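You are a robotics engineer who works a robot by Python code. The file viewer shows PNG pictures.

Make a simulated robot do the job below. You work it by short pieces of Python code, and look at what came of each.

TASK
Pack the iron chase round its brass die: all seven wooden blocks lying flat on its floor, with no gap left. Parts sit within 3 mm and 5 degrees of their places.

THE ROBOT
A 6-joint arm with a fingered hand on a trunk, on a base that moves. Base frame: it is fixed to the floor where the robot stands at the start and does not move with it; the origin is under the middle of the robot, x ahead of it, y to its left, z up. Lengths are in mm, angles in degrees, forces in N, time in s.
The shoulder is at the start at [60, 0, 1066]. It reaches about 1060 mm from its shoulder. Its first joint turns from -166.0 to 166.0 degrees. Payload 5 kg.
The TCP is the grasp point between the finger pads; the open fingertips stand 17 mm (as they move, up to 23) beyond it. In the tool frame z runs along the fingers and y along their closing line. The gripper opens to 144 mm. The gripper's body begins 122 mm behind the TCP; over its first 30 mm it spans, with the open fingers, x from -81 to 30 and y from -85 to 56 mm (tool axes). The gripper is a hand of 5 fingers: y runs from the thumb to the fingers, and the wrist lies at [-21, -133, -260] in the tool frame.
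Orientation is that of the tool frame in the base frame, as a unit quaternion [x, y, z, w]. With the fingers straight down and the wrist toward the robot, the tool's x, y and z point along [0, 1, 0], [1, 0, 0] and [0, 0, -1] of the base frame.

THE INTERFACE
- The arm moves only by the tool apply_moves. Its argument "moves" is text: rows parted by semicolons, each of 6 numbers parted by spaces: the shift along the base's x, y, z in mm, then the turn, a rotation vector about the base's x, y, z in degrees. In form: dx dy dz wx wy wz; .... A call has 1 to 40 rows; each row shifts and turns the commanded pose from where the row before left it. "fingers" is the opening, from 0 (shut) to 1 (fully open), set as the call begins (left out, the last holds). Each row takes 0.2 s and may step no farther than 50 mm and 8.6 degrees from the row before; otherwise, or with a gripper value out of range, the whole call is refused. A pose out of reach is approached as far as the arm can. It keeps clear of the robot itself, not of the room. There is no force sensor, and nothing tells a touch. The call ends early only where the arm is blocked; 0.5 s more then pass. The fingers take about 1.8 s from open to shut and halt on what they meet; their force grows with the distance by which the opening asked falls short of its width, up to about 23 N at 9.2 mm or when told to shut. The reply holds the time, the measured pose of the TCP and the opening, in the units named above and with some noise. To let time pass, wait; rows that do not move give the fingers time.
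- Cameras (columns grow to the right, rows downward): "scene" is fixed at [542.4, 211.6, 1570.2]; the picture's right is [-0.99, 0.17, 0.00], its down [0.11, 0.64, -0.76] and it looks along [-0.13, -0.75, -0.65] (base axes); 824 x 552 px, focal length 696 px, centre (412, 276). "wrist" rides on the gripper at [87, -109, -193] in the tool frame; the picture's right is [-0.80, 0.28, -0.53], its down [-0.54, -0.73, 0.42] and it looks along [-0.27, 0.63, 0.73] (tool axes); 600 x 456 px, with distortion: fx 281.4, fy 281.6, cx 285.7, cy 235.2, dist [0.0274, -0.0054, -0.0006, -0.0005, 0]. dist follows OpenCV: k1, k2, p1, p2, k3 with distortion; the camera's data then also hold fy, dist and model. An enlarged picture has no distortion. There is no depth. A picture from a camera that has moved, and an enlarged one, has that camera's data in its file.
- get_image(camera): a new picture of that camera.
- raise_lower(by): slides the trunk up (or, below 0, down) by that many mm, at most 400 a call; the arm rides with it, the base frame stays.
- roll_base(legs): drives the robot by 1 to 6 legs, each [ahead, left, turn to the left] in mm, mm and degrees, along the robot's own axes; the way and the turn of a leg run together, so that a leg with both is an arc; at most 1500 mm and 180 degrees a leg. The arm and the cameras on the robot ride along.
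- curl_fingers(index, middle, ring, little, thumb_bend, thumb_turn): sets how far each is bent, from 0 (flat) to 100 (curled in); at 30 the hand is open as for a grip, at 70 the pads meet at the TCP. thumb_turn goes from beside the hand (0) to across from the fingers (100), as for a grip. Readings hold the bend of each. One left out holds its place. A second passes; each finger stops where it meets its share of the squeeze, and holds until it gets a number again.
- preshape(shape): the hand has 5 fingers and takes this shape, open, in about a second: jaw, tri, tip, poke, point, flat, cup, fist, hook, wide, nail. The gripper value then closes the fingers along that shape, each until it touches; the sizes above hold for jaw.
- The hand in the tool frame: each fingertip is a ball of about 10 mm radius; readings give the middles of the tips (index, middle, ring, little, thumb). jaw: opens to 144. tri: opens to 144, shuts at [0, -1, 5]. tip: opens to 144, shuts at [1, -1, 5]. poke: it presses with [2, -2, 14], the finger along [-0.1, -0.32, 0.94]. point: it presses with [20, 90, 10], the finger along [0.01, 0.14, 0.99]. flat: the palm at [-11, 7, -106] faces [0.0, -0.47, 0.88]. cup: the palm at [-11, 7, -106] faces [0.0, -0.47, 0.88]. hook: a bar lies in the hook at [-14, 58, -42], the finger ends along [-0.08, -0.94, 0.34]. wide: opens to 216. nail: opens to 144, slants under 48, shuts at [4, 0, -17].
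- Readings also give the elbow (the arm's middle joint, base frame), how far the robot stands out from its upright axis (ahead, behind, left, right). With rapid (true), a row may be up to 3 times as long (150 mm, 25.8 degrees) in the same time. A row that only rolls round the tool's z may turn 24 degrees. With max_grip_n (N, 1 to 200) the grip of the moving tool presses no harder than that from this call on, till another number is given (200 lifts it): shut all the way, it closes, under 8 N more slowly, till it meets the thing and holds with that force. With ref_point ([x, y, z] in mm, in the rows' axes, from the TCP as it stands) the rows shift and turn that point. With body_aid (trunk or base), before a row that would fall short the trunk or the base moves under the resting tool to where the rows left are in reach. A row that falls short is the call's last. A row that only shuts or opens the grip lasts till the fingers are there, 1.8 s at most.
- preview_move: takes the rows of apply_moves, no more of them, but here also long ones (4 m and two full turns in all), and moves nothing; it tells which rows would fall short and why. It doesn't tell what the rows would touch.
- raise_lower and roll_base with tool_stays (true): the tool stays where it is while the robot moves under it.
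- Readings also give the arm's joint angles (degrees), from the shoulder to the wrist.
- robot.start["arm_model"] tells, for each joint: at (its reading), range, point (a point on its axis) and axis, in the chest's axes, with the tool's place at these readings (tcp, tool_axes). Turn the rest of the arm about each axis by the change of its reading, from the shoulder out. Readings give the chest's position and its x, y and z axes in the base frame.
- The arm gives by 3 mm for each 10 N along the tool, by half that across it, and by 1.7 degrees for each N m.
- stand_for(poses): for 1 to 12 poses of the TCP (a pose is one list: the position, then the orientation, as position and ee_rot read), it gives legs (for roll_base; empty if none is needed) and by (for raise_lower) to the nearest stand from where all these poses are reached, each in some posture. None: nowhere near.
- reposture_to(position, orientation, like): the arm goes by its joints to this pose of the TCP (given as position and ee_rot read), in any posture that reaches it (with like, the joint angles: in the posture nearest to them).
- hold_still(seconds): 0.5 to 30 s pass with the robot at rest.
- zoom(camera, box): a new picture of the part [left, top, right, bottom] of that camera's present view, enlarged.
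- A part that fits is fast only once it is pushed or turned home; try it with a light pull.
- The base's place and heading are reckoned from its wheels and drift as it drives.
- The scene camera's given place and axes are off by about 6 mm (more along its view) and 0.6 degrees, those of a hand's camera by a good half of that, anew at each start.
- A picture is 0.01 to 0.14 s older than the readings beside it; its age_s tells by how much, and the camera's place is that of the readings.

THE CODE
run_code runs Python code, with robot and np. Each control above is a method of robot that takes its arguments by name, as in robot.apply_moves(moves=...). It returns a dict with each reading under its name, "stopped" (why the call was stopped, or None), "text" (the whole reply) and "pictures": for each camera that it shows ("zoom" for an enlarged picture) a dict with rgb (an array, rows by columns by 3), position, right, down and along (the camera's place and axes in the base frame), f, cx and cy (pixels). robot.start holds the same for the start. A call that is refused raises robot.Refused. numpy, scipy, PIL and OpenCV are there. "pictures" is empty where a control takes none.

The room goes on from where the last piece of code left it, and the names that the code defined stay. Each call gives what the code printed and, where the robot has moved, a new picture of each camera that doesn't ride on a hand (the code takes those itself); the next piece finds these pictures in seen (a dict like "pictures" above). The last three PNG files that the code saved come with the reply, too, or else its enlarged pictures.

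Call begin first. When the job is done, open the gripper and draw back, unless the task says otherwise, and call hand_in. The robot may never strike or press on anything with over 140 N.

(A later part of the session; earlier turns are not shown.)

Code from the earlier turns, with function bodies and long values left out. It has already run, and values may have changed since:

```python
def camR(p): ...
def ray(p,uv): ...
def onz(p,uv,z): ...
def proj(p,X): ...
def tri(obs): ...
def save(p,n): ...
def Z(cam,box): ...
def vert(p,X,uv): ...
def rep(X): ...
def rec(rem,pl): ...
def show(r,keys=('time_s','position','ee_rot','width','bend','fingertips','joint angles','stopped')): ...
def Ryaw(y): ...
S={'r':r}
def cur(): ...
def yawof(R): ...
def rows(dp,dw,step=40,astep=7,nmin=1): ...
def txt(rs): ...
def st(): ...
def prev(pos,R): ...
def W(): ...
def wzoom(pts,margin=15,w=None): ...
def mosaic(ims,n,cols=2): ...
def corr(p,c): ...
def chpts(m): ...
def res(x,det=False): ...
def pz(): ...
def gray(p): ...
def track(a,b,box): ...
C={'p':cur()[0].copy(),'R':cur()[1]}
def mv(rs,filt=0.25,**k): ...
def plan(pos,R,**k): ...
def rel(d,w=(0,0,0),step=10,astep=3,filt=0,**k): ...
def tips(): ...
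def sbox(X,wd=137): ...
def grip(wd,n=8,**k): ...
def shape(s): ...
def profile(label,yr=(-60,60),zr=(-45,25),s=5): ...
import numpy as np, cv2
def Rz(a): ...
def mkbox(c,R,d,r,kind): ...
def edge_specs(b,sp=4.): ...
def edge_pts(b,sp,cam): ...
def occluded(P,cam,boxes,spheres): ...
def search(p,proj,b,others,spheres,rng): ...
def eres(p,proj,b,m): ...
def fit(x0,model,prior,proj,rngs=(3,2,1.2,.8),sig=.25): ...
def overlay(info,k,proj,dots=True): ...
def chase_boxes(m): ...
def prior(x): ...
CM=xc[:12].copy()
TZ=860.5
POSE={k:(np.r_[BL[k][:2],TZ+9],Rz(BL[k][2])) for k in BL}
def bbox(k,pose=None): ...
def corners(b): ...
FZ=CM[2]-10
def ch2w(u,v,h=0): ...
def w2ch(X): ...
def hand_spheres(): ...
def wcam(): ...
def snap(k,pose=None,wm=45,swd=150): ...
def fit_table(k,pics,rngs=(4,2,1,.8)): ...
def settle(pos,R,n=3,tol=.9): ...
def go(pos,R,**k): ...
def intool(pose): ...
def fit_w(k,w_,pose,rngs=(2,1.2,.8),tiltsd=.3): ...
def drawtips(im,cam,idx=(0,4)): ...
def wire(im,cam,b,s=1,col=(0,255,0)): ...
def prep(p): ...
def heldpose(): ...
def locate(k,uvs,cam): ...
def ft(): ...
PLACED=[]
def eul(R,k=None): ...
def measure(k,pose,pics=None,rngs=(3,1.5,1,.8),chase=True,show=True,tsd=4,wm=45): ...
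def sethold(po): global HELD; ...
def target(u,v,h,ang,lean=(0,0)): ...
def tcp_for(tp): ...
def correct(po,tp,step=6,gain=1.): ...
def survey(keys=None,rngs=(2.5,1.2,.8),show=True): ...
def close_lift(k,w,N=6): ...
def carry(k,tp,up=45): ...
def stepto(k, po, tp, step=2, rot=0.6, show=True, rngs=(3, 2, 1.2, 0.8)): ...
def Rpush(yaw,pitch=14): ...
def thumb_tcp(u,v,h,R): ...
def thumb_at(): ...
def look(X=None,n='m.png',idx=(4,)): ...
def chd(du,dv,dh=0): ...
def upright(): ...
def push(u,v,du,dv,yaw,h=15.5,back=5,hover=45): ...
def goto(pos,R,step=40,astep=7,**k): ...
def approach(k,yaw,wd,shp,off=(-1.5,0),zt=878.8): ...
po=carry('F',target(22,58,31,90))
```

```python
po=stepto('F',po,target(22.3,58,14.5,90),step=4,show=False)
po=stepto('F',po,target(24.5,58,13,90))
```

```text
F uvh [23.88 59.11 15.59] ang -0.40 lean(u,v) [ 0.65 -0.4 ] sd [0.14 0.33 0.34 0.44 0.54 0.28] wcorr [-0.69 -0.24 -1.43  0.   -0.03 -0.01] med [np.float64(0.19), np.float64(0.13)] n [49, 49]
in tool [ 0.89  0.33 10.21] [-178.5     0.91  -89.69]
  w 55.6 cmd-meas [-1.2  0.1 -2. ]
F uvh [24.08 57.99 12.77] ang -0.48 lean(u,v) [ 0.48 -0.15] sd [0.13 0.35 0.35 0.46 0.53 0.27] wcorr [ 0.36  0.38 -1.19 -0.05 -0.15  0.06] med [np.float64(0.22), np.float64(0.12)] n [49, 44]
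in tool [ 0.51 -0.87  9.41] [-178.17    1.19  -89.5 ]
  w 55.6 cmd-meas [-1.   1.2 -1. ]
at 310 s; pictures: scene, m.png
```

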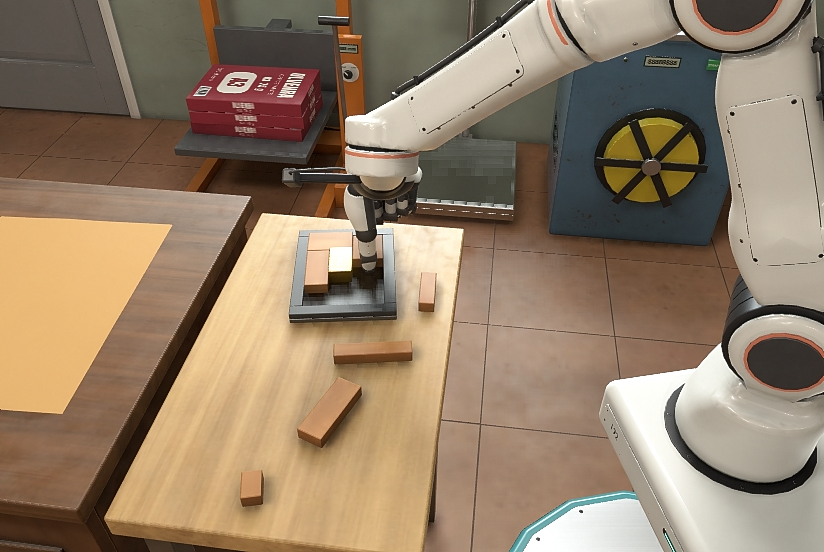

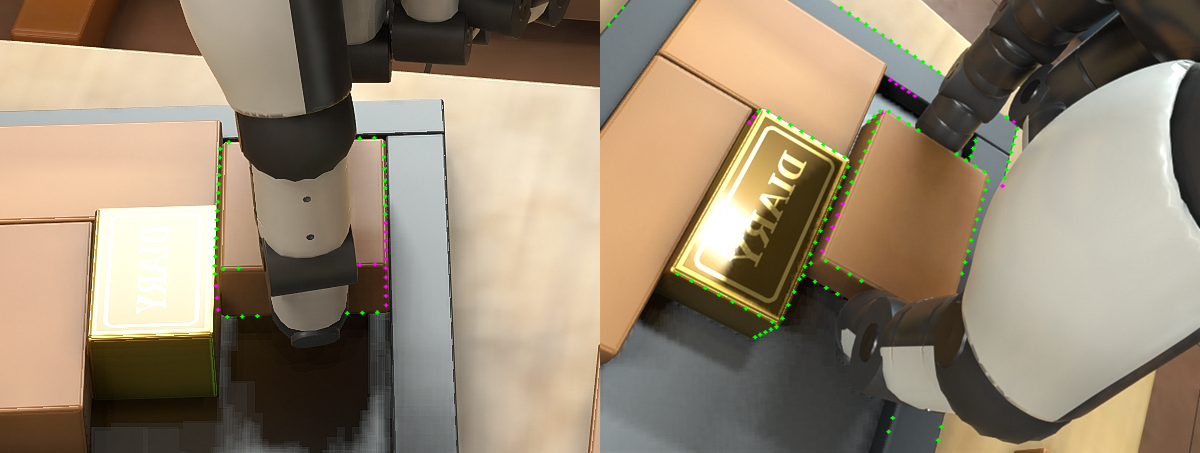

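```python
po=stepto('F',po,target(25.1,58,12.5,90),show=False,rngs=(1.2,.8,.6))
def detail(k,po,half=(130,130),s=2,n='d.png'):
    ims=[]
    for j in (0,1):
        cam=S['info']['mod'][j][0];uv=proj(cam,po[0])[0];im=cv2.resize(cam['rgb'],None,fx=s,fy=s,interpolation=cv2.INTER_CUBIC)
        im=(255*(im/255.)**0.75).astype(np.uint8)
        sp=edge_specs(bbox(k,po),5.);P,e,n_,ok,both=edge_pts(bbox(k,po),sp,np.array(cam['position']))
        for a in (proj(cam,P[ok])+.5)*s-.5: cv2.circle(im,(int(round(a[0])),int(round(a[1]))),1,(0,255,0),-1)
        x0=int(np.clip(uv[0]-half[0],0,9999)*s);y0=int(np.clip(uv[1]-half[1],0,9999)*s)
        ims.append(im[y0:y0+2*half[1]*s,x0:x0+2*half[0]*s])
    mosaic(ims,n)
detail('F',po)
```

```text
F uvh [24.35 58.02 12.04] ang 0.21 lean(u,v) [ 0.71 -0.1 ] sd [0.11 0.35 0.35 0.46 0.45 0.24] wcorr [ 0.    0.17  0.67  0.01 -0.04 -0.  ] med [np.float64(0.1), np.float64(0.1)] n [50, 45]
in tool [0.43 1.59 8.99] [-177.5     1.01  -89.72]
  w 55.6 cmd-meas [-0.6 -1.3 -0. ]
at 311 s; pictures: scene, d.png
```

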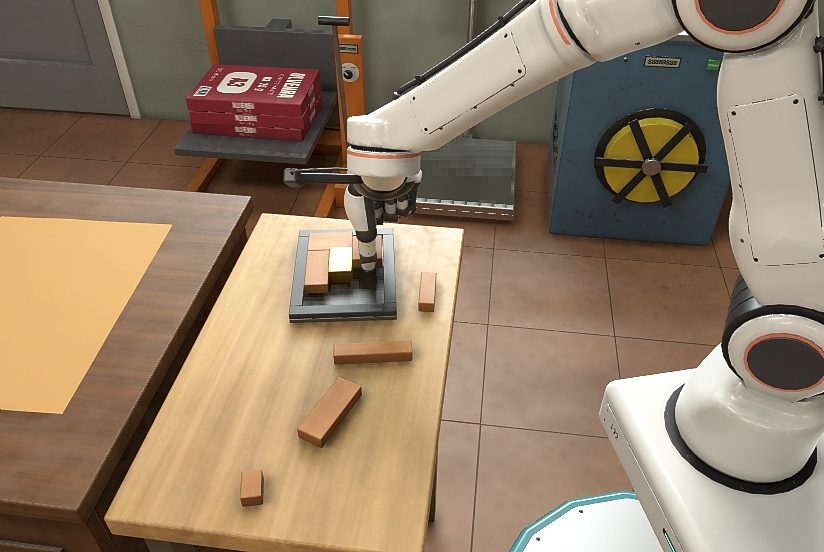

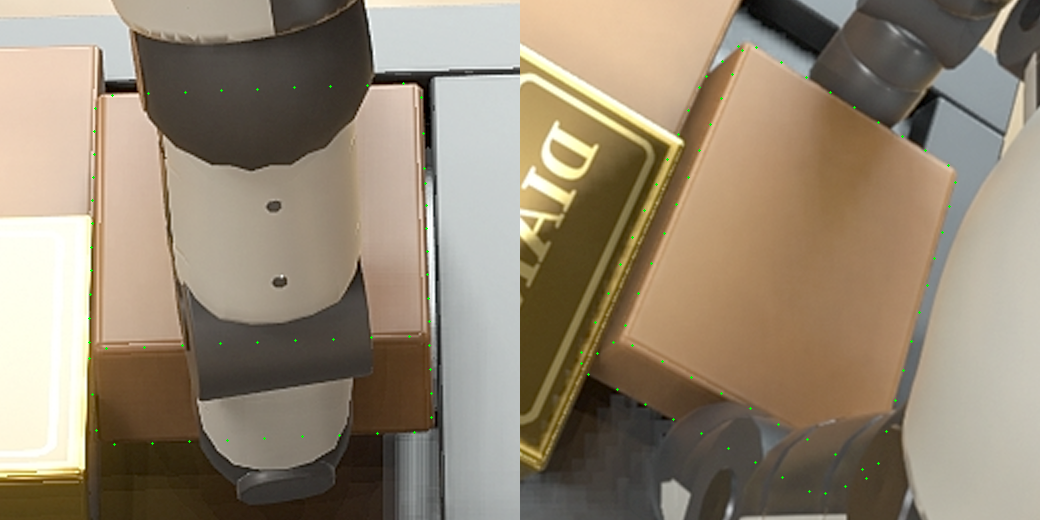

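```python
po=stepto('F',po,target(24.6,58,6,90),show=False,rngs=(2,1.2,.8))
if po[0][2]-9-FZ<8: po=stepto('F',po,target(24.4,58,1,90),rngs=(2,1.2,.8))
```

```text
F uvh [24.61 58.1   7.11] ang -0.24 lean(u,v) [ 0.05 -0.26] sd [0.16 0.38 0.4  0.52 0.7  0.39] wcorr [-0.12  0.71 -0.9   0.06 -0.05  0.03] med [np.float64(0.55), np.float64(0.16)] n [43, 44]
in tool [ 1.79 -0.37  9.14] [-177.69    1.24  -89.26]
  w 55.6 cmd-meas [ 1.   0.4 -1.3]
F uvh [23.38 57.68  0.26] ang 0.81 lean(u,v) [-0.58 -0.07] sd [0.18 0.45 0.46 0.46 0.64 0.35] wcorr [ 1.57  0.7  -0.06  0.03 -0.15  0.14] med [np.float64(0.25), np.float64(0.16)] n [47, 34]
in tool [-0.61  0.79 10.62] [-178.34    0.96  -90.32]
  w 55.6 cmd-meas [-0.5 -0.3 -2.1]
at 314 s; pictures: scene, m.png
```

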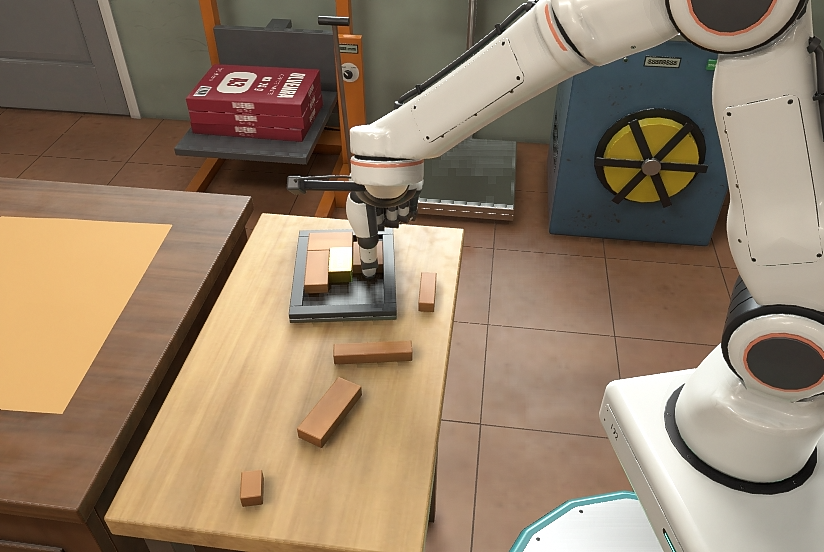

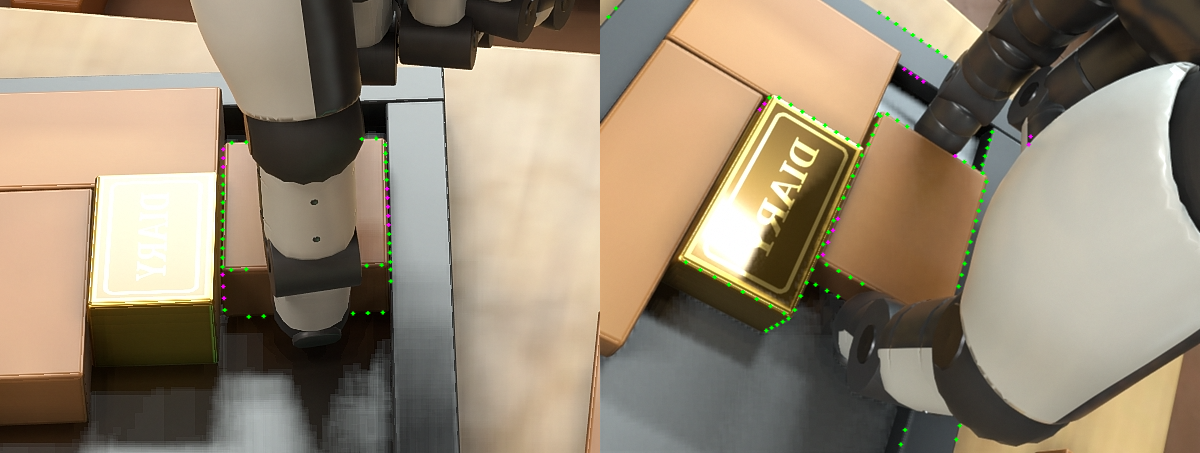

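```python
grip(65,n=4);rel((0,0,14),step=3);rel((0,0,25),step=8);grip(100,n=5)
PLACED.append('F')
push(24.3,103,0,68.3-103,CM[3]-90)
upright();goto(cur()[0]+[-70,-30,25],-70,step=20)
POSE['F']=target(24.2,29.7,0,90);survey()
```

```text
at [ 25.3 102.8  14.9] [-0.6  0.2  0.4]
end [24.7 69.1 15.6] [-0.3 -0.6 -0.1] [0.3, -60.7, 4.1] [35.9, 20.1, 0.0, 115.1, -88.9, 53.0, 104.8]
chase shift [0.05 0.06 0.06] die [-0.31 -0.33]
B u 83.6..119.8 v 47.4..131.1 ang 0.67
E u 48.5..119.9 v 0.1..47.5 ang 0.06
F u 0.0..48.2 v -0.1..59.9 ang 0.86
at 334 s; pictures: scene, a.png
```

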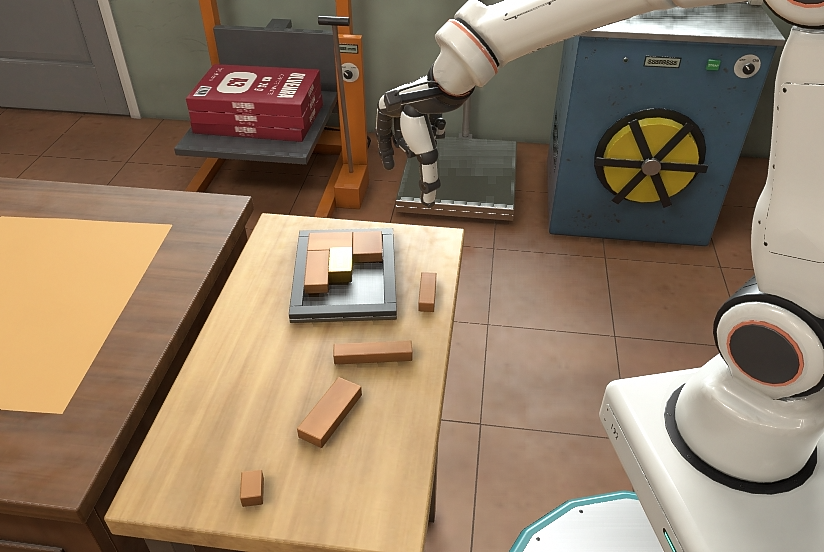

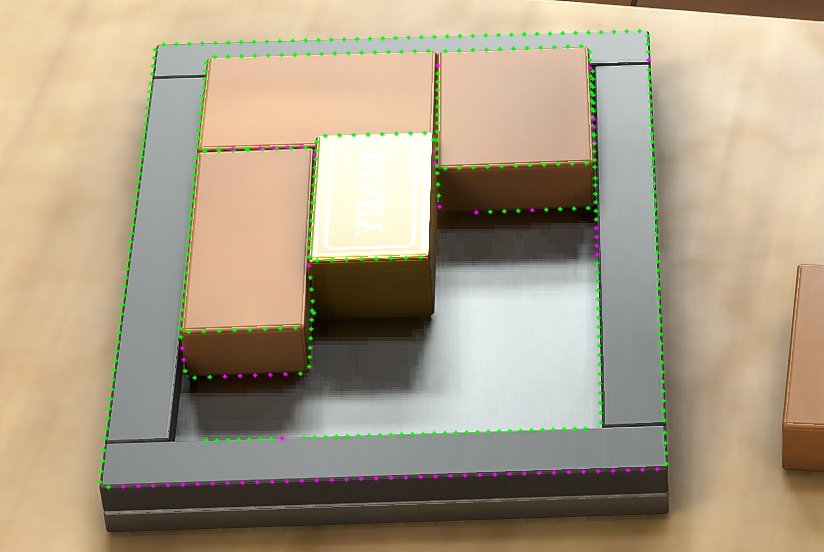

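```python
shape('nail');grip(35,n=9);print(ft())
c=POSE['C'][0]
goto((c[0],c[1],950),-96.8,step=25,astep=5)
go((c[0],c[1],895),-96.8,step=15)
pics=snap('C');o=fit_table('C',pics);print(ft())
```

```text
[  2.5  28.5 -16.4 -12.3  -4.6 -67.    3.8 -29.3 -17.6]
C [ 467.66 -449.5   869.5   173.15] 0.1 74
C [ 468.81 -447.69  869.5   172.76] 0.1 58
[  2.5  28.5 -16.4 -12.3  -4.6 -67.    3.8 -29.3 -17.6]
at 346 s; pictures: scene, m.png
```

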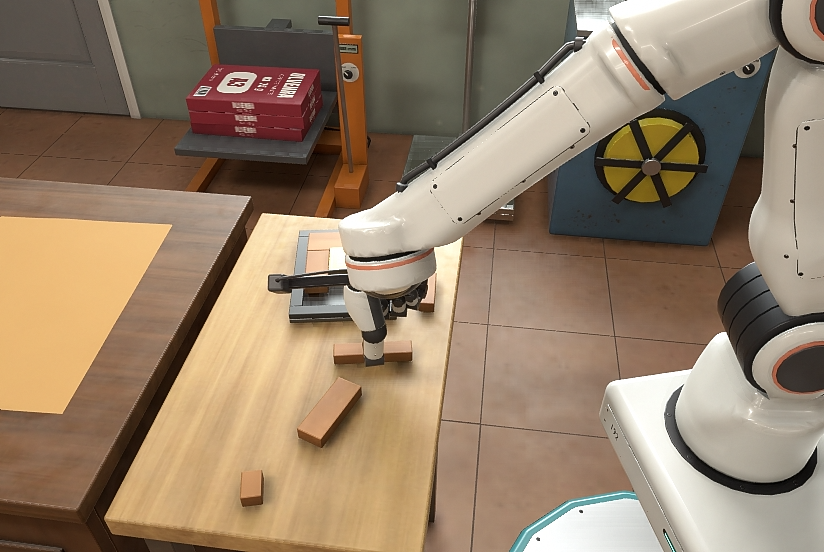

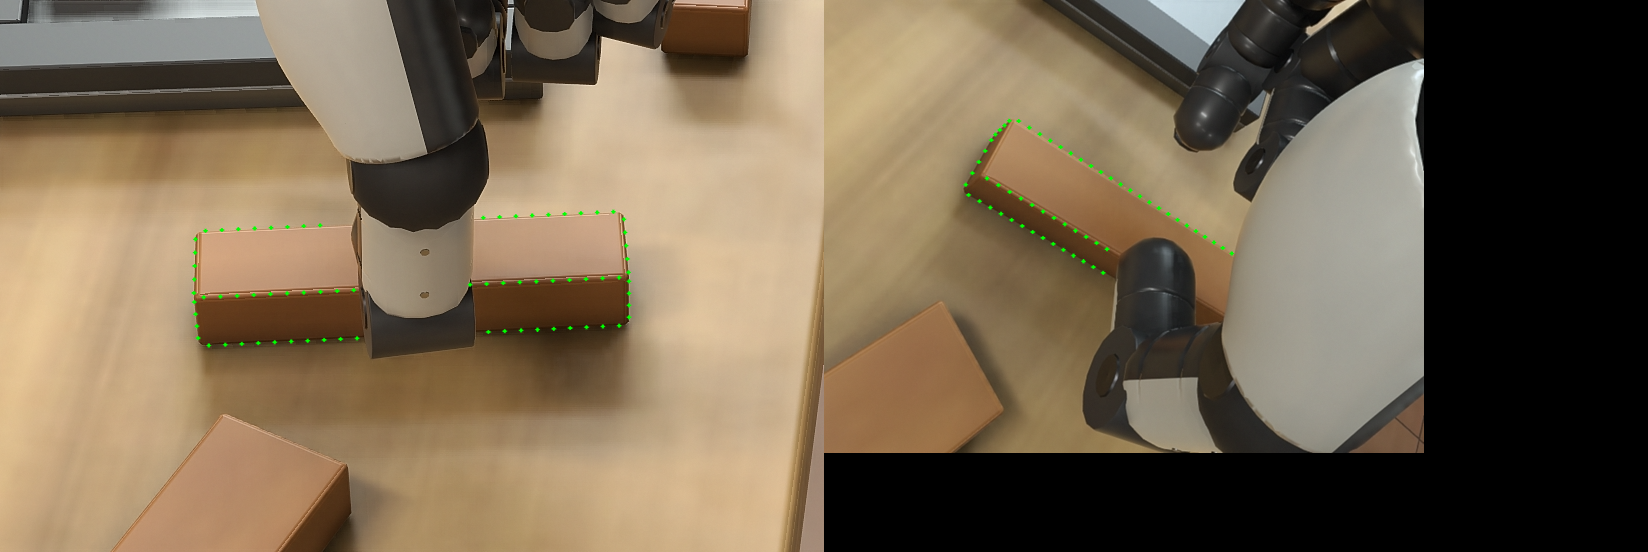

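```python
c=(POSE['C'][0][:2]+o[1][0][:2])/2+Ryaw(-96.8).apply([-4,0,0])[:2]
goto((c[0],c[1],876),-96.8,step=7);settle((c[0],c[1],874),-96.8,n=2,tol=1.2)
rel((0,0,868.6-(cur()[0][2]+874)/2),step=2.5);st()
grip(0,n=7,max_grip_n=5);st();print(ft())
sethold(POSE['C'])
rel((0,0,3),step=1.5);rel((0,0,4),step=2);print(S['r']['width'],ft())
po=measure('C',heldpose(),chase=False,rngs=(4,2,1.2,.8));sethold(po)
```

```text
t 348.9 pos [ 464.7 -449.5  867.3] yaw -97.00 tilt [ 0.11 -0.01] w 36.1 J [13.2, 10.9, 0.0, 127.0, -66.7, 58.9, 104.5]
t 351.4 pos [ 465.1 -449.5  867.4] yaw -97.00 tilt [ 0.11 -0.01] w 16.1 J [13.2, 11.0, 0.0, 126.9, -66.6, 58.9, 104.5]
[  4.4  17.3 -16.5 -12.4  -4.1 -81.6   3.4 -22.1 -17.6]
in tool [ 2.53 -0.1  -2.09] [-179.99    0.11  179.8 ]
16.0 [  4.4  17.3 -16.5 -12.4  -4.1 -81.6   3.4 -22.1 -17.6]
C uvh [ 17.12 254.37  -7.45] ang 1.16 lean(u,v) [3.03 1.48] sd [0.2  1.75 1.85 0.96 1.   0.9 ] wcorr [-0.92  2.36 -0.62  0.27  0.12  0.05] med [np.float64(0.07), np.float64(0.08)] n [72, 20]
in tool [4.35 3.53 5.14] [-178.58    3.17  179.77]
at 353 s; pictures: scene, m.png
```

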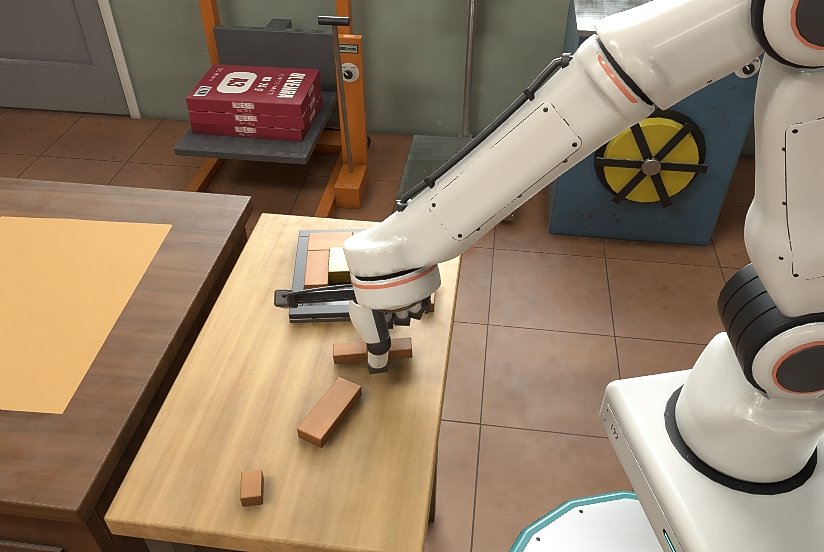

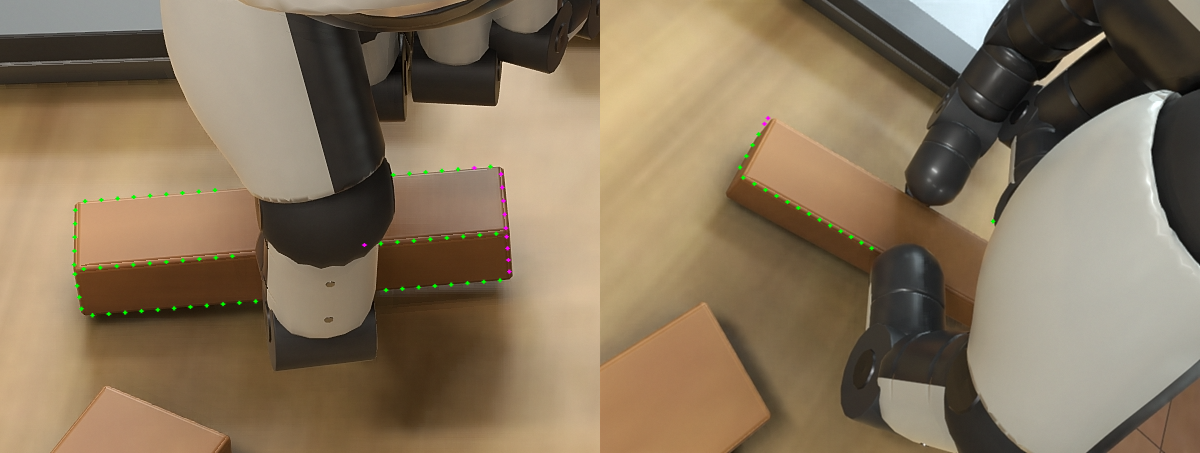

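```python
rel((0,0,6),step=2);print(S['r']['width'],ft());st()
po2=measure('C',(po[0]+[0,4,7],po[1]),chase=False,rngs=(5,3,2,1.2,.8),tsd=6);sethold(po2)
```

```text
16.0 [  4.4  17.3 -16.5 -12.4  -4.1 -81.6   3.4 -22.1 -17.6]
t 354.1 pos [ 462.7 -450.2  880.3] yaw -97.00 tilt [ 0.11 -0.01] w 16.0 J [13.3, 9.5, 0.0, 126.7, -66.0, 60.2, 102.2]
C uvh [ 16.43 257.59   3.23] ang 1.45 lean(u,v) [2.79 1.38] sd [0.16 1.02 1.08 0.78 0.75 0.64] wcorr [ 1.9  -0.62  0.44 -0.08 -0.21  0.07] med [np.float64(0.11), np.float64(0.02)] n [70, 52]
in tool [ 4.97 -0.96  0.46] [-178.69    2.94  179.48]
at 355 s; pictures: scene, m.png
```

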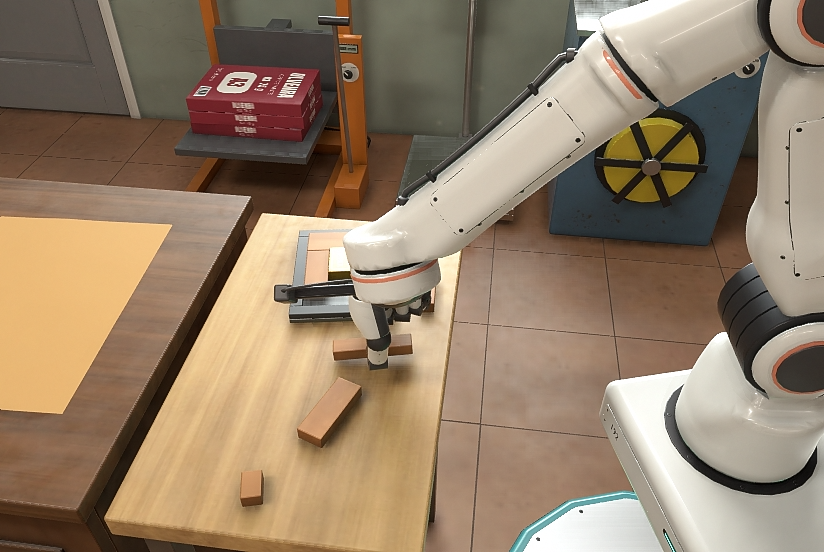

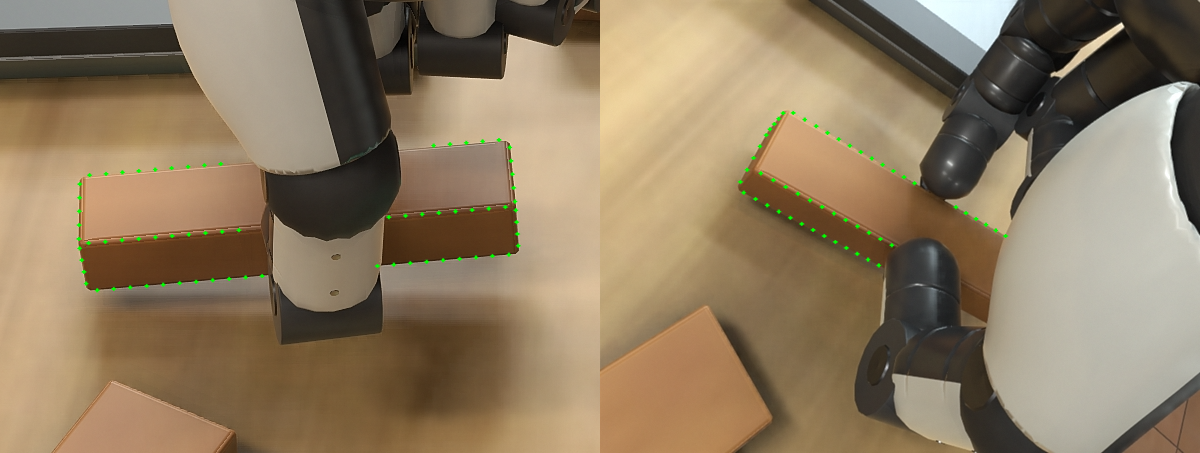

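```python
robot.hold_still(seconds=8)
po3=measure('C',po2,chase=False,rngs=(2,1.2,.8),tsd=6,show=False);sethold(po3);print(S['r']['width'])
a=eul(po3[1])[0]
correct(po3,(np.r_[po3[0][:2],TZ+9+4],Rz(a)),step=2)
po3=measure('C',heldpose(),chase=False,rngs=(3,2,1.2,.8),tsd=6,show=False);sethold(po3)
correct(po3,(np.r_[po3[0][:2],TZ+9+.5],Rz(a)),step=1.5)
grip(34,n=4);rel((0,0,30),step=6);goto(C['p']+[0,0,25],-96.8)
POSE['C']=(np.r_[po3[0][:2],TZ+9],Rz(a));pics=snap('C');o=fit_table('C',pics);POSE['C']=(o[0][0][:3],Rz(o[0][0][3]))
```

```text
C uvh [ 15.4  257.59   2.32] ang -0.27 lean(u,v) [11.04 -1.13] sd [0.19 1.02 1.07 0.73 0.72 0.66] wcorr [ 1.9  -0.33  0.55 -0.05 -0.21  0.07] med [np.float64(0.09), np.float64(0.07)] n [74, 49]
in tool [ 3.94 -0.98  1.26] [ 178.93   11.23 -178.8 ]
14.9
C uvh [ 14.92 258.57  -3.24] ang 0.20 lean(u,v) [ 1.14 -0.39] sd [0.17 1.03 1.09 0.78 0.8  0.7 ] wcorr [ 0.55  0.11  0.12  0.01 -0.06  0.01] med [np.float64(0.07), np.float64(0.01)] n [66, 49]
in tool [1.81 0.04 0.68] [ 178.49   12.16 -178.97]
C [ 465.6  -447.76  869.5   172.09] 0.08 82
C [ 467.2  -447.46  869.5   172.14] 0.09 64
at 371 s; pictures: scene, m.png
```

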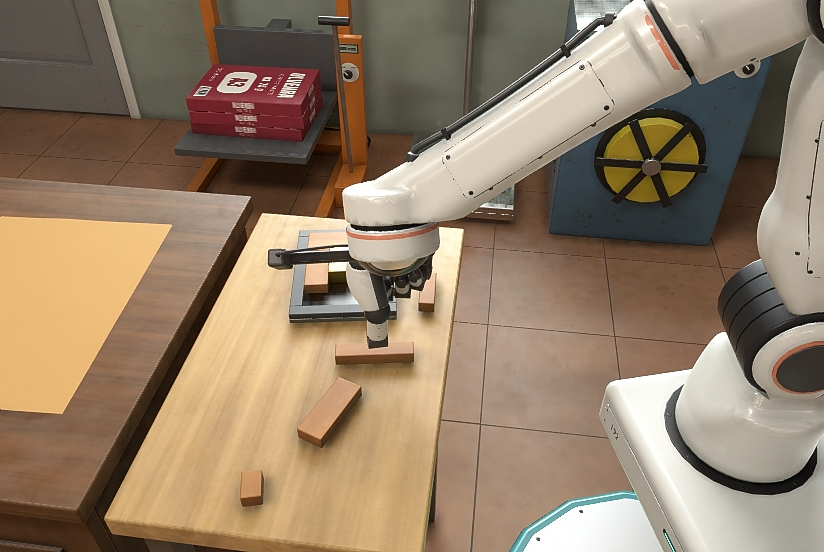

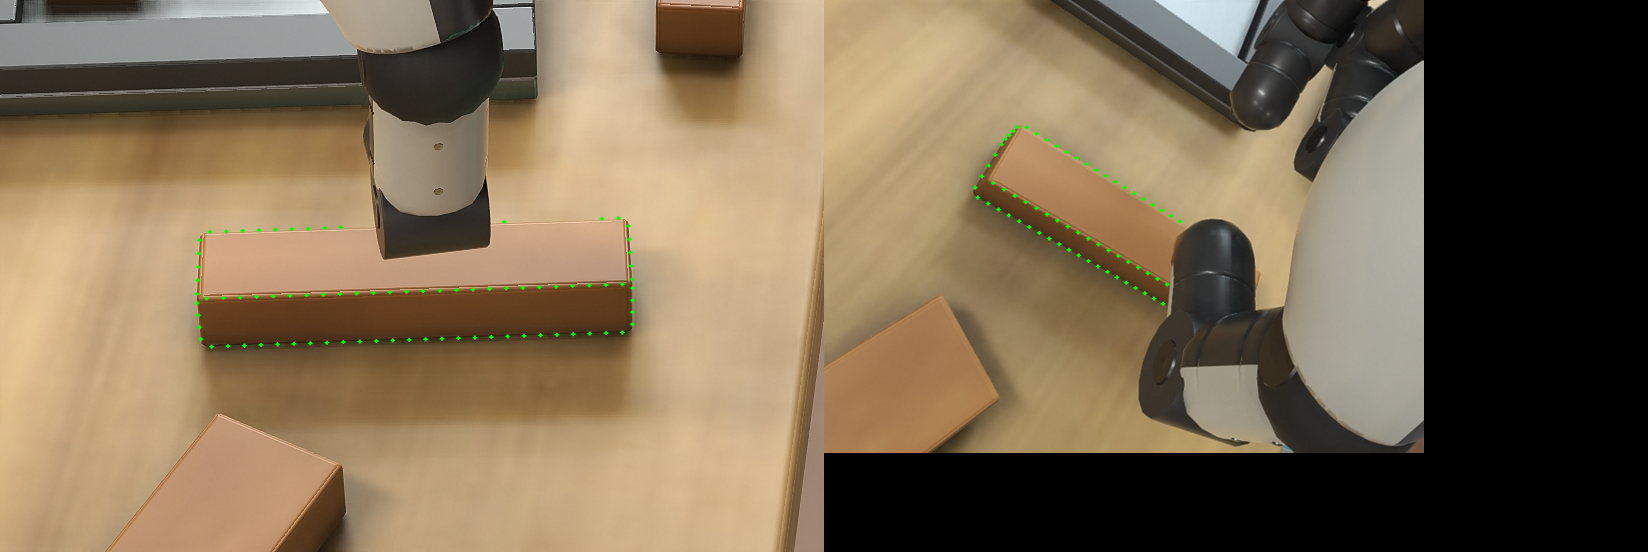

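```python
rel((0,0,30));shape('tip')
goto((520,-630,980),-96.8,step=25,fingers=38/144);goto((520,-630,980),-14.7,astep=5);st()
approach('A',-14.7,38,'tip')
```

```text
t 379.4 pos [ 519.8 -632.3  979.6] yaw -14.38 tilt [ 0.28 -0.36] w 40.6 J [50.7, 15.3, 0.0, 102.8, 26.2, 42.2, -72.7]
A [ 368.97 -558.67  869.5    75.23] 0.11 57
A [ 369.37 -558.58  869.5    75.27] 0.03 48
t 387.5 pos [ 370.7 -559.7  878.4] yaw -14.70 tilt [-0.09 -0.07] w 40.6 J [61.6, 4.2, 0.0, 133.6, 53.3, 34.5, -108.0]
A [ 368.95 -558.74  869.5    75.25] 0.09 56
A [ 368.9  -558.21  869.5    75.15] 0.1 47
in tool [ 0.9 -2.   8.9] [  0.6  29.1   5.2 -13.4  -6.2 -66.6   0.8 -30.4   4.2]
at 388 s; pictures: scene, m.png
```

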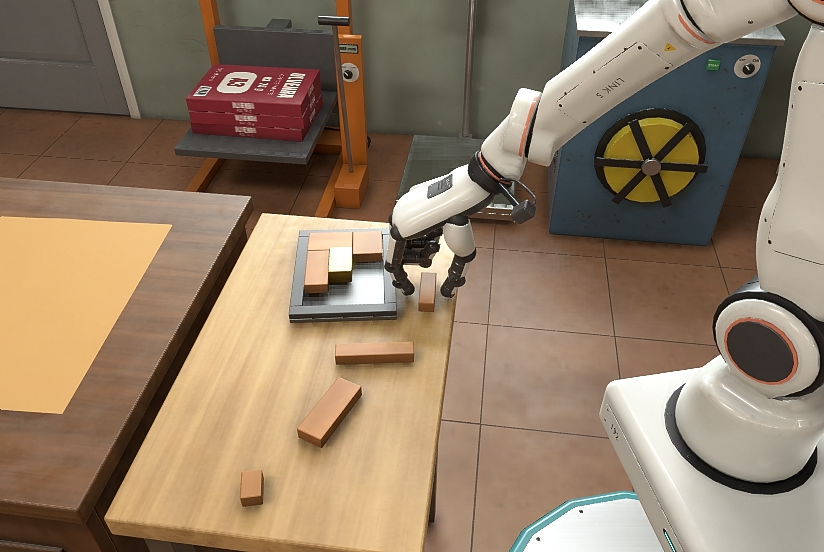

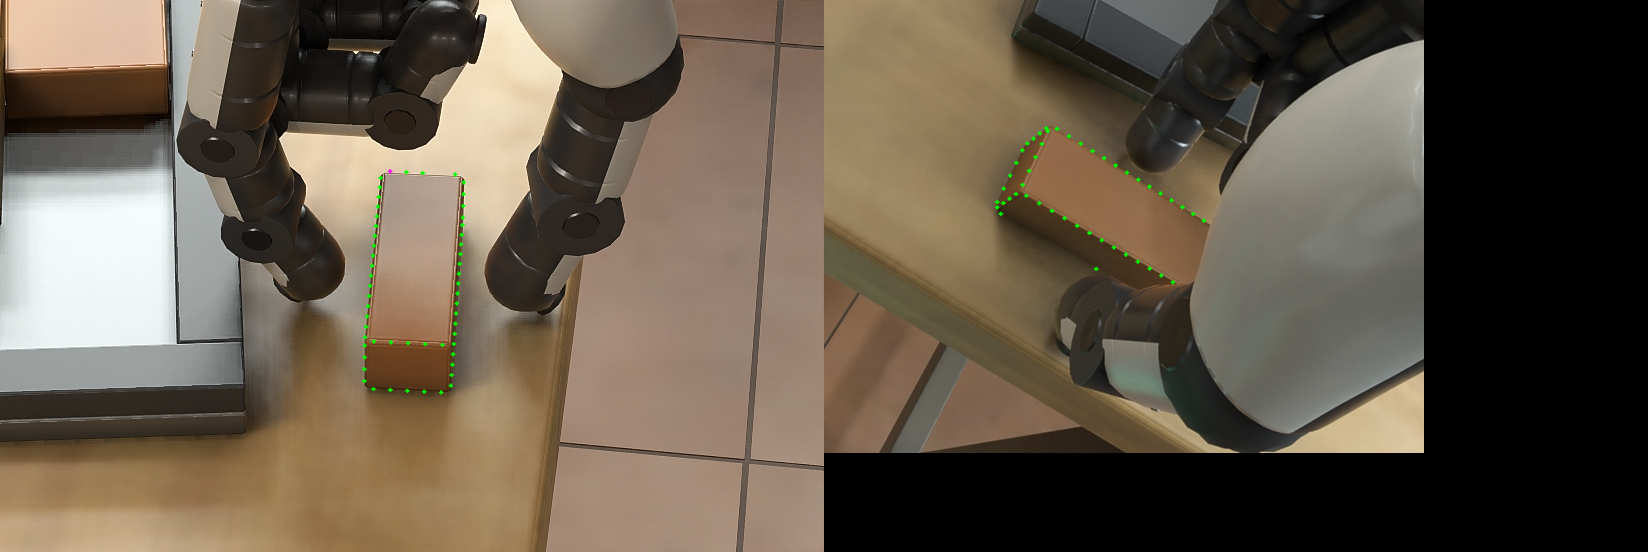

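```python
rel(Ryaw(-14.7).apply([-.6,-.8,0]));st()
po=close_lift('A',23)
```

```text
t 388.5 pos [ 368.  -560.6  879.2] yaw -14.54 tilt [0. 0.] w 40.6 J [61.8, 4.4, 0.0, 133.5, 53.3, 34.7, -108.4]
t 391.9 pos [ 367.9 -560.6  879.1] yaw -14.70 tilt [-0.09 -0.07] w 20.6 J [61.8, 4.4, 0.0, 133.5, 53.3, 34.6, -108.4]
[  1.2  18.5   6.5 -11.7  -4.4 -80.3  -0.7 -20.9   4. ]
in tool [1.79 0.55 9.6 ] [179.93   0.09   0.01]
20.6 [  1.2  18.5   6.5 -12.4  -2.6 -83.1  -0.7 -20.9   4. ]
A uvh [-65.79 136.     2.82] ang -6.55 lean(u,v) [ 0.58 -0.37] sd [0.29 1.25 1.13 0.45 0.73 0.22] wcorr [-0.05  0.63 -0.49  0.09  0.02 -0.  ] med [np.float64(0.09), np.float64(0.09)] n [44, 44]
in tool [ 1.18 -1.27  8.16] [-179.45    0.4    -0.23]
at 394 s; pictures: scene, m.png
```

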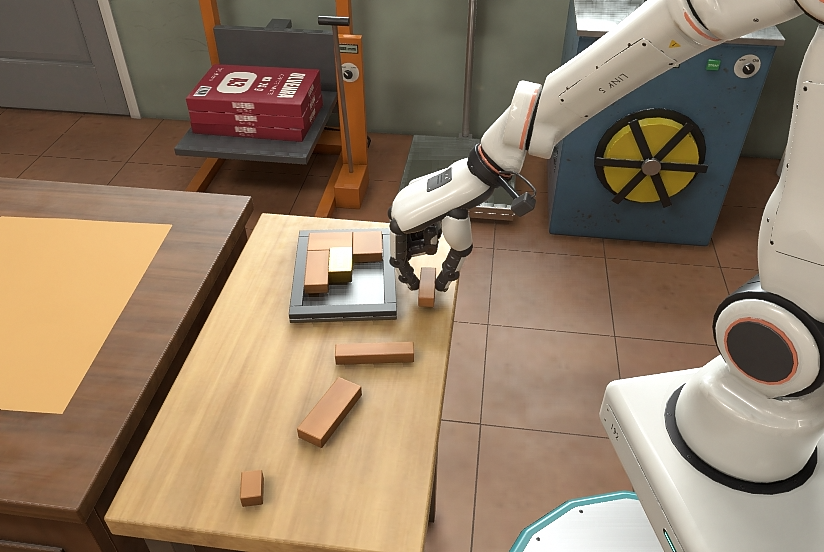

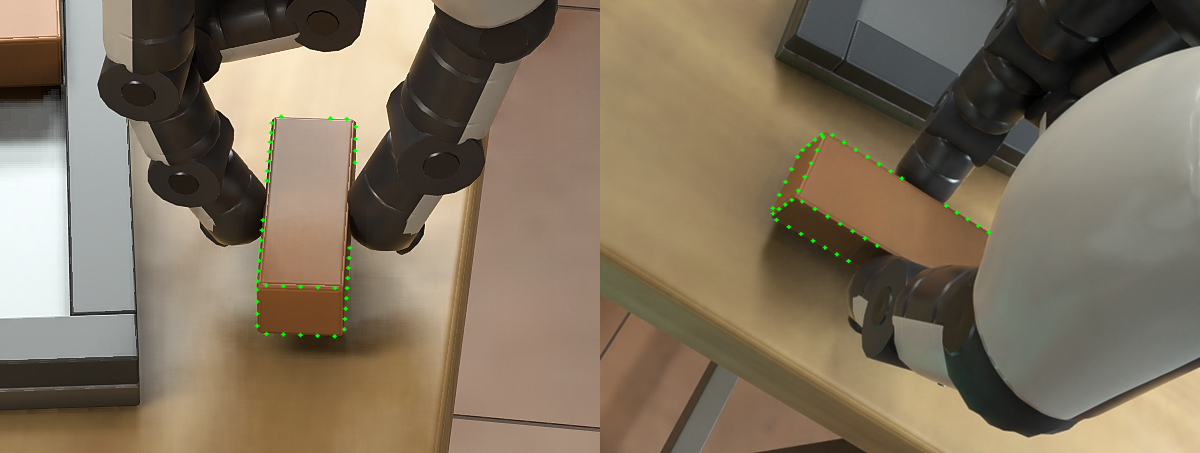

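```python
po=carry('A',target(34,126,31,90))
po=stepto('A',po,target(34,126,14,90),step=4)
```

```text
w 20.6
t 400.2 pos [ 467.1 -586.   915.7] yaw -8.19 tilt [ 0.8  -0.22] w 20.6 J [53.6, 11.9, 0.0, 117.4, 42.3, 38.9, -96.2]
A uvh [ 32.95 126.56  31.65] ang -0.10 lean(u,v) [-0.75 -0.21] sd [0.1  0.23 0.29 0.42 0.77 0.27] wcorr [ 0.4  -0.59  0.4   0.01  0.06  0.02] med [np.float64(0.06), np.float64(0.12)] n [46, 46]
in tool [ 3.57 -1.97  7.1 ] [-179.93    0.32   -0.09]
A uvh [ 34.2  127.19  13.72] ang -0.14 lean(u,v) [0.11 0.54] sd [0.12 0.22 0.3  0.46 0.67 0.3 ] wcorr [ 0.5  -0.51 -0.84 -0.09 -0.01 -0.01] med [np.float64(0.13), np.float64(0.1)] n [47, 45]
in tool [ 3.11 -0.96  8.03] [-179.86   -0.06    0.04]
  w 20.6 cmd-meas [ 0.8 -1.  -0.3]
at 403 s; pictures: scene, m.png
```

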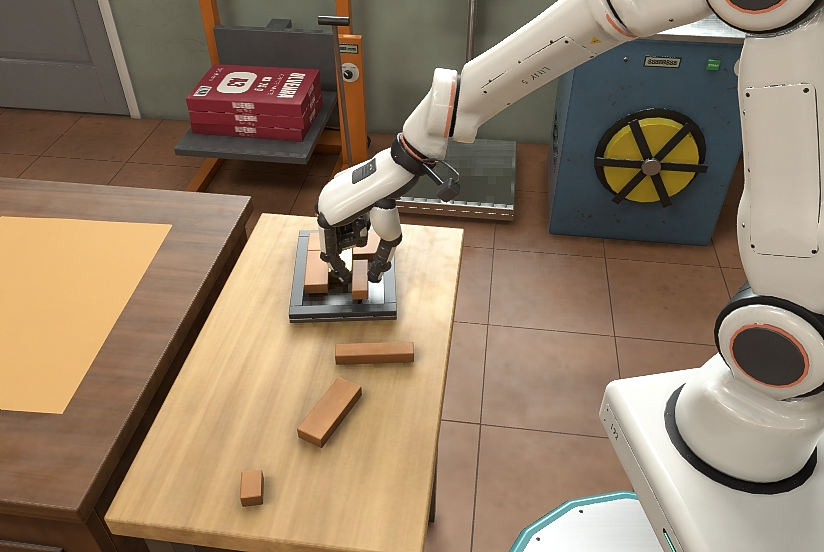

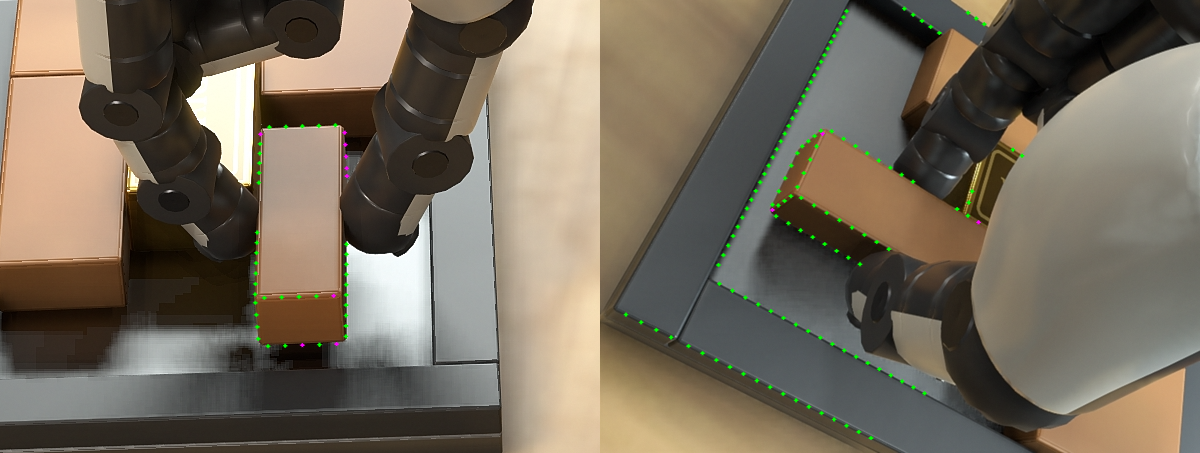

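```python
po=stepto('A',po,target(35,126.5,1.5,90),step=2.5)
grip(28,n=4);rel((0,0,14),step=3);rel((0,0,25),step=8);grip(100,n=7)
POSE['A']=(np.r_[po[0][:2],FZ+9],Rz(CM[3]+90));PLACED.append('A')
rel(chd(-40,0,15));survey()
```

```text
A uvh [ 33.53 126.07   2.4 ] ang -0.10 lean(u,v) [0.34 0.39] sd [0.1  0.21 0.35 0.55 0.68 0.22] wcorr [ 0.51  0.02 -0.17 -0.03 -0.02  0.05] med [np.float64(0.15), np.float64(0.07)] n [42, 44]
in tool [ 2.82 -0.15  8.88] [-179.58   -0.48   -0.09]
  w 20.6 cmd-meas [ 3.1 -1.1 -2. ]
chase shift [0.06 0.02 0.07] die [-0.29 -0.12]
B u 83.6..119.8 v 47.5..131.2 ang 0.65
E u 48.5..119.9 v 0.2..47.7 ang -0.10
F u 0.1..48.5 v -0.2..60.0 ang 1.06
A u 21.8..45.4 v 89.0..160.4 ang 0.21
at 413 s; pictures: scene, m.png, a.png
```

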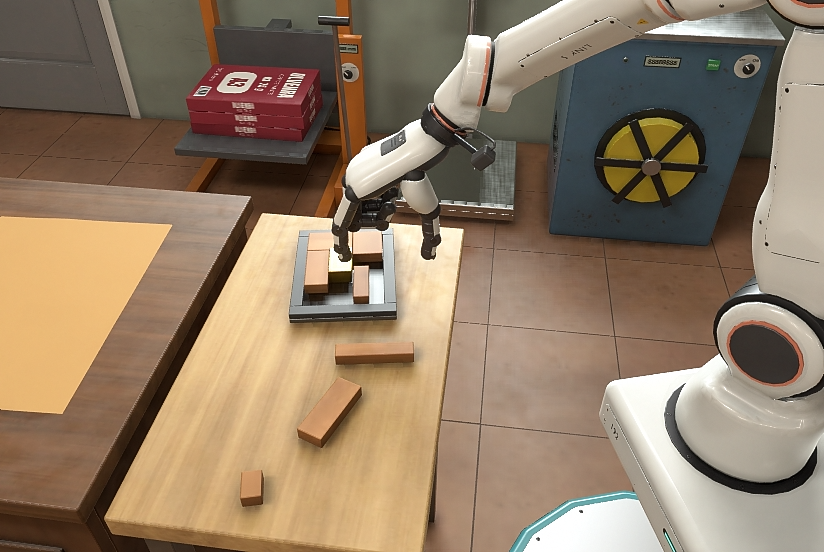

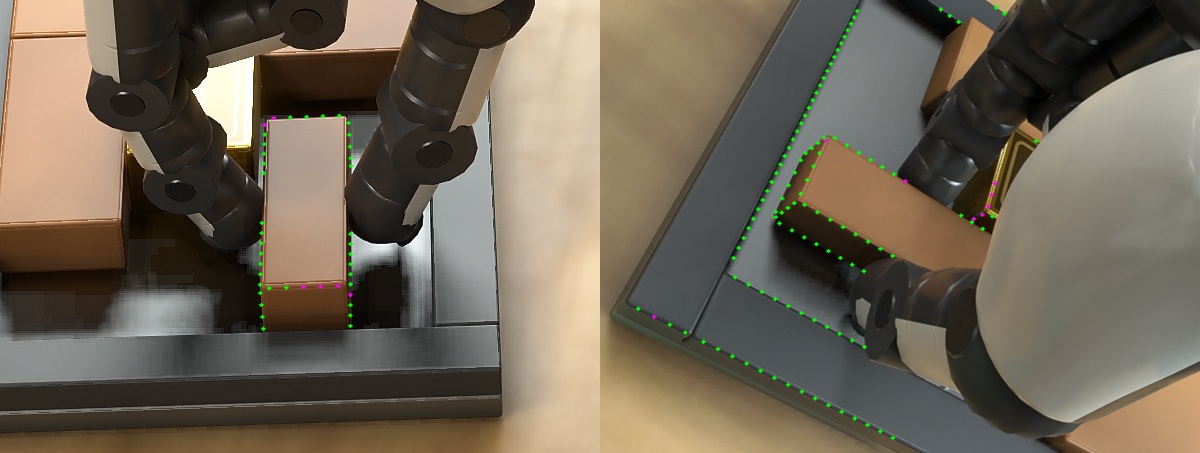

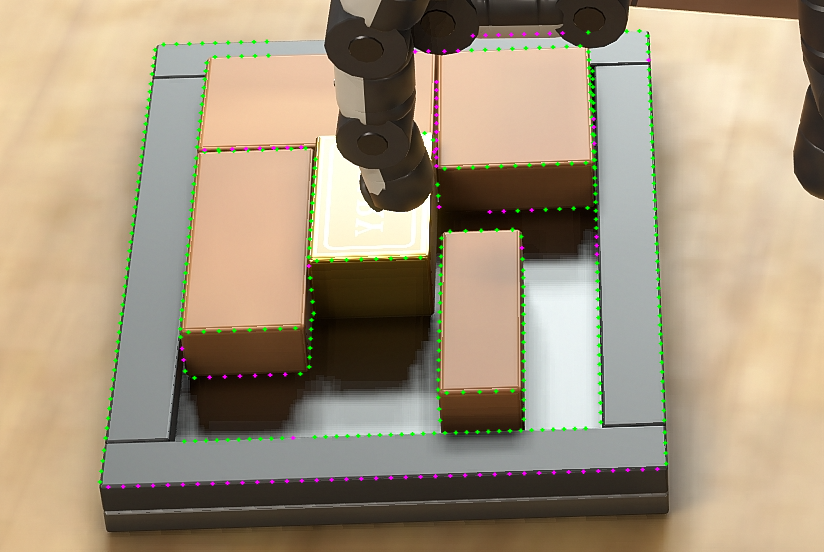

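```python
push(33,174,0,149-174,CM[3]-90,h=24,back=0)
POSE['A']=target(33.6,140.6-35.6,0,90);lk=look()
```

```text
at [ 33.5 173.3  23.1] [-0.3  0.6  0.6]
end [ 33.6 148.9  23.7] [-0.5  0.1  0.2] [-0.2, -62.1, 5.0] [26.6, 16.2, 0.0, 119.2, -86.5, 60.2, 105.6]
at 425 s; pictures: scene, m.png
```

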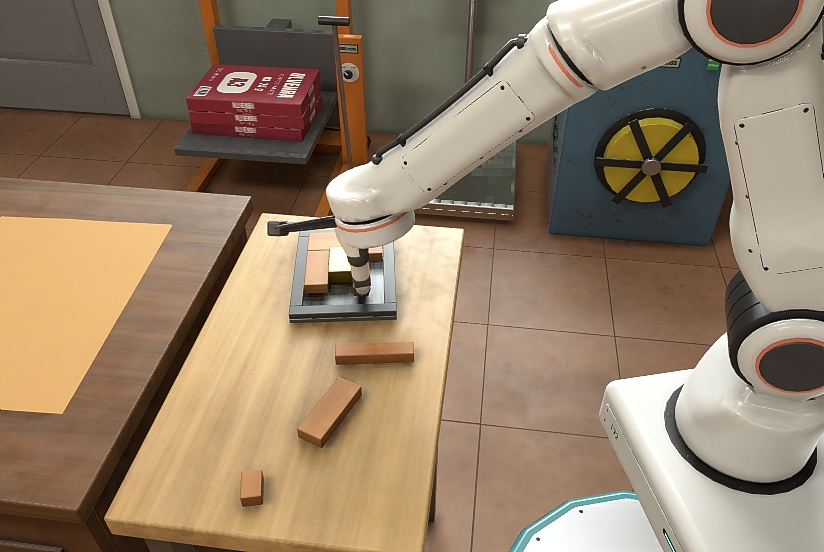

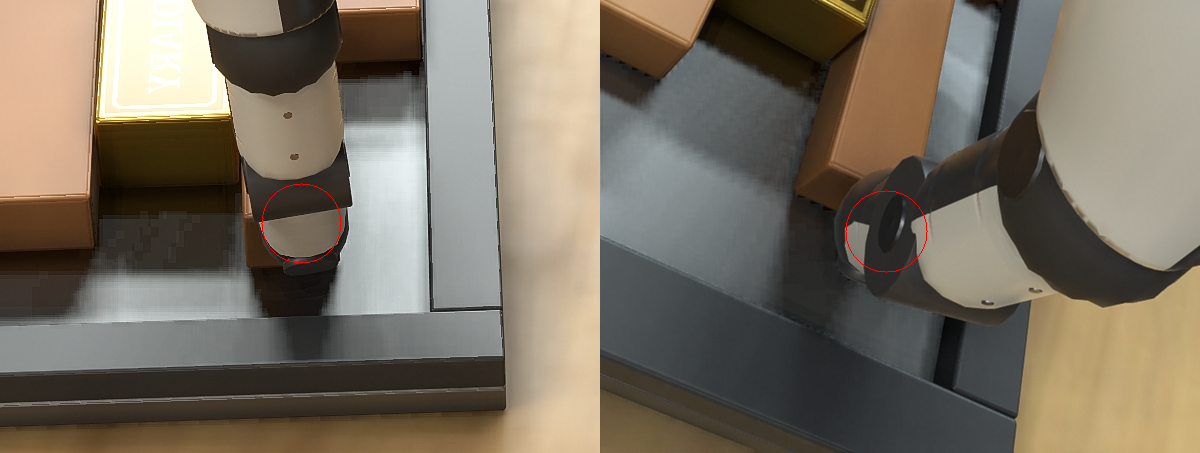

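```python
R=Rpush(CM[3]-90)
goto(thumb_tcp(36,154,24,R),R,step=3);goto(thumb_tcp(36,154,15.5,R),R,step=3)
goto(thumb_tcp(36,143.5,15.5,R),R,step=2.5);goto(thumb_tcp(36,139.7,15.5,R),R,step=1.2);print(thumb_at(),C['p']-cur()[0])
rel(chd(0,5),step=3);rel((0,0,40),step=10);upright();goto(C['p']+[-90,-30,20],-80,step=20)
POSE['A']=target(35,95,0,90);survey(rngs=(4,2,1.2,.8))
```

```text
[ 34.58077982 140.65608387  14.69296077] [ 1.32484054 -0.4794484   1.06912109]
chase shift [0.02 0.05 0.02] die [-0.28 -0.31]
B u 83.6..119.8 v 47.4..131.1 ang 0.64
E u 48.5..119.9 v 0.1..47.6 ang 0.11
F u 0.9..48.5 v -0.1..59.5 ang 0.33
A u 22.8..48.0 v 59.3..131.2 ang 1.56
at 435 s; pictures: scene, a.png
```

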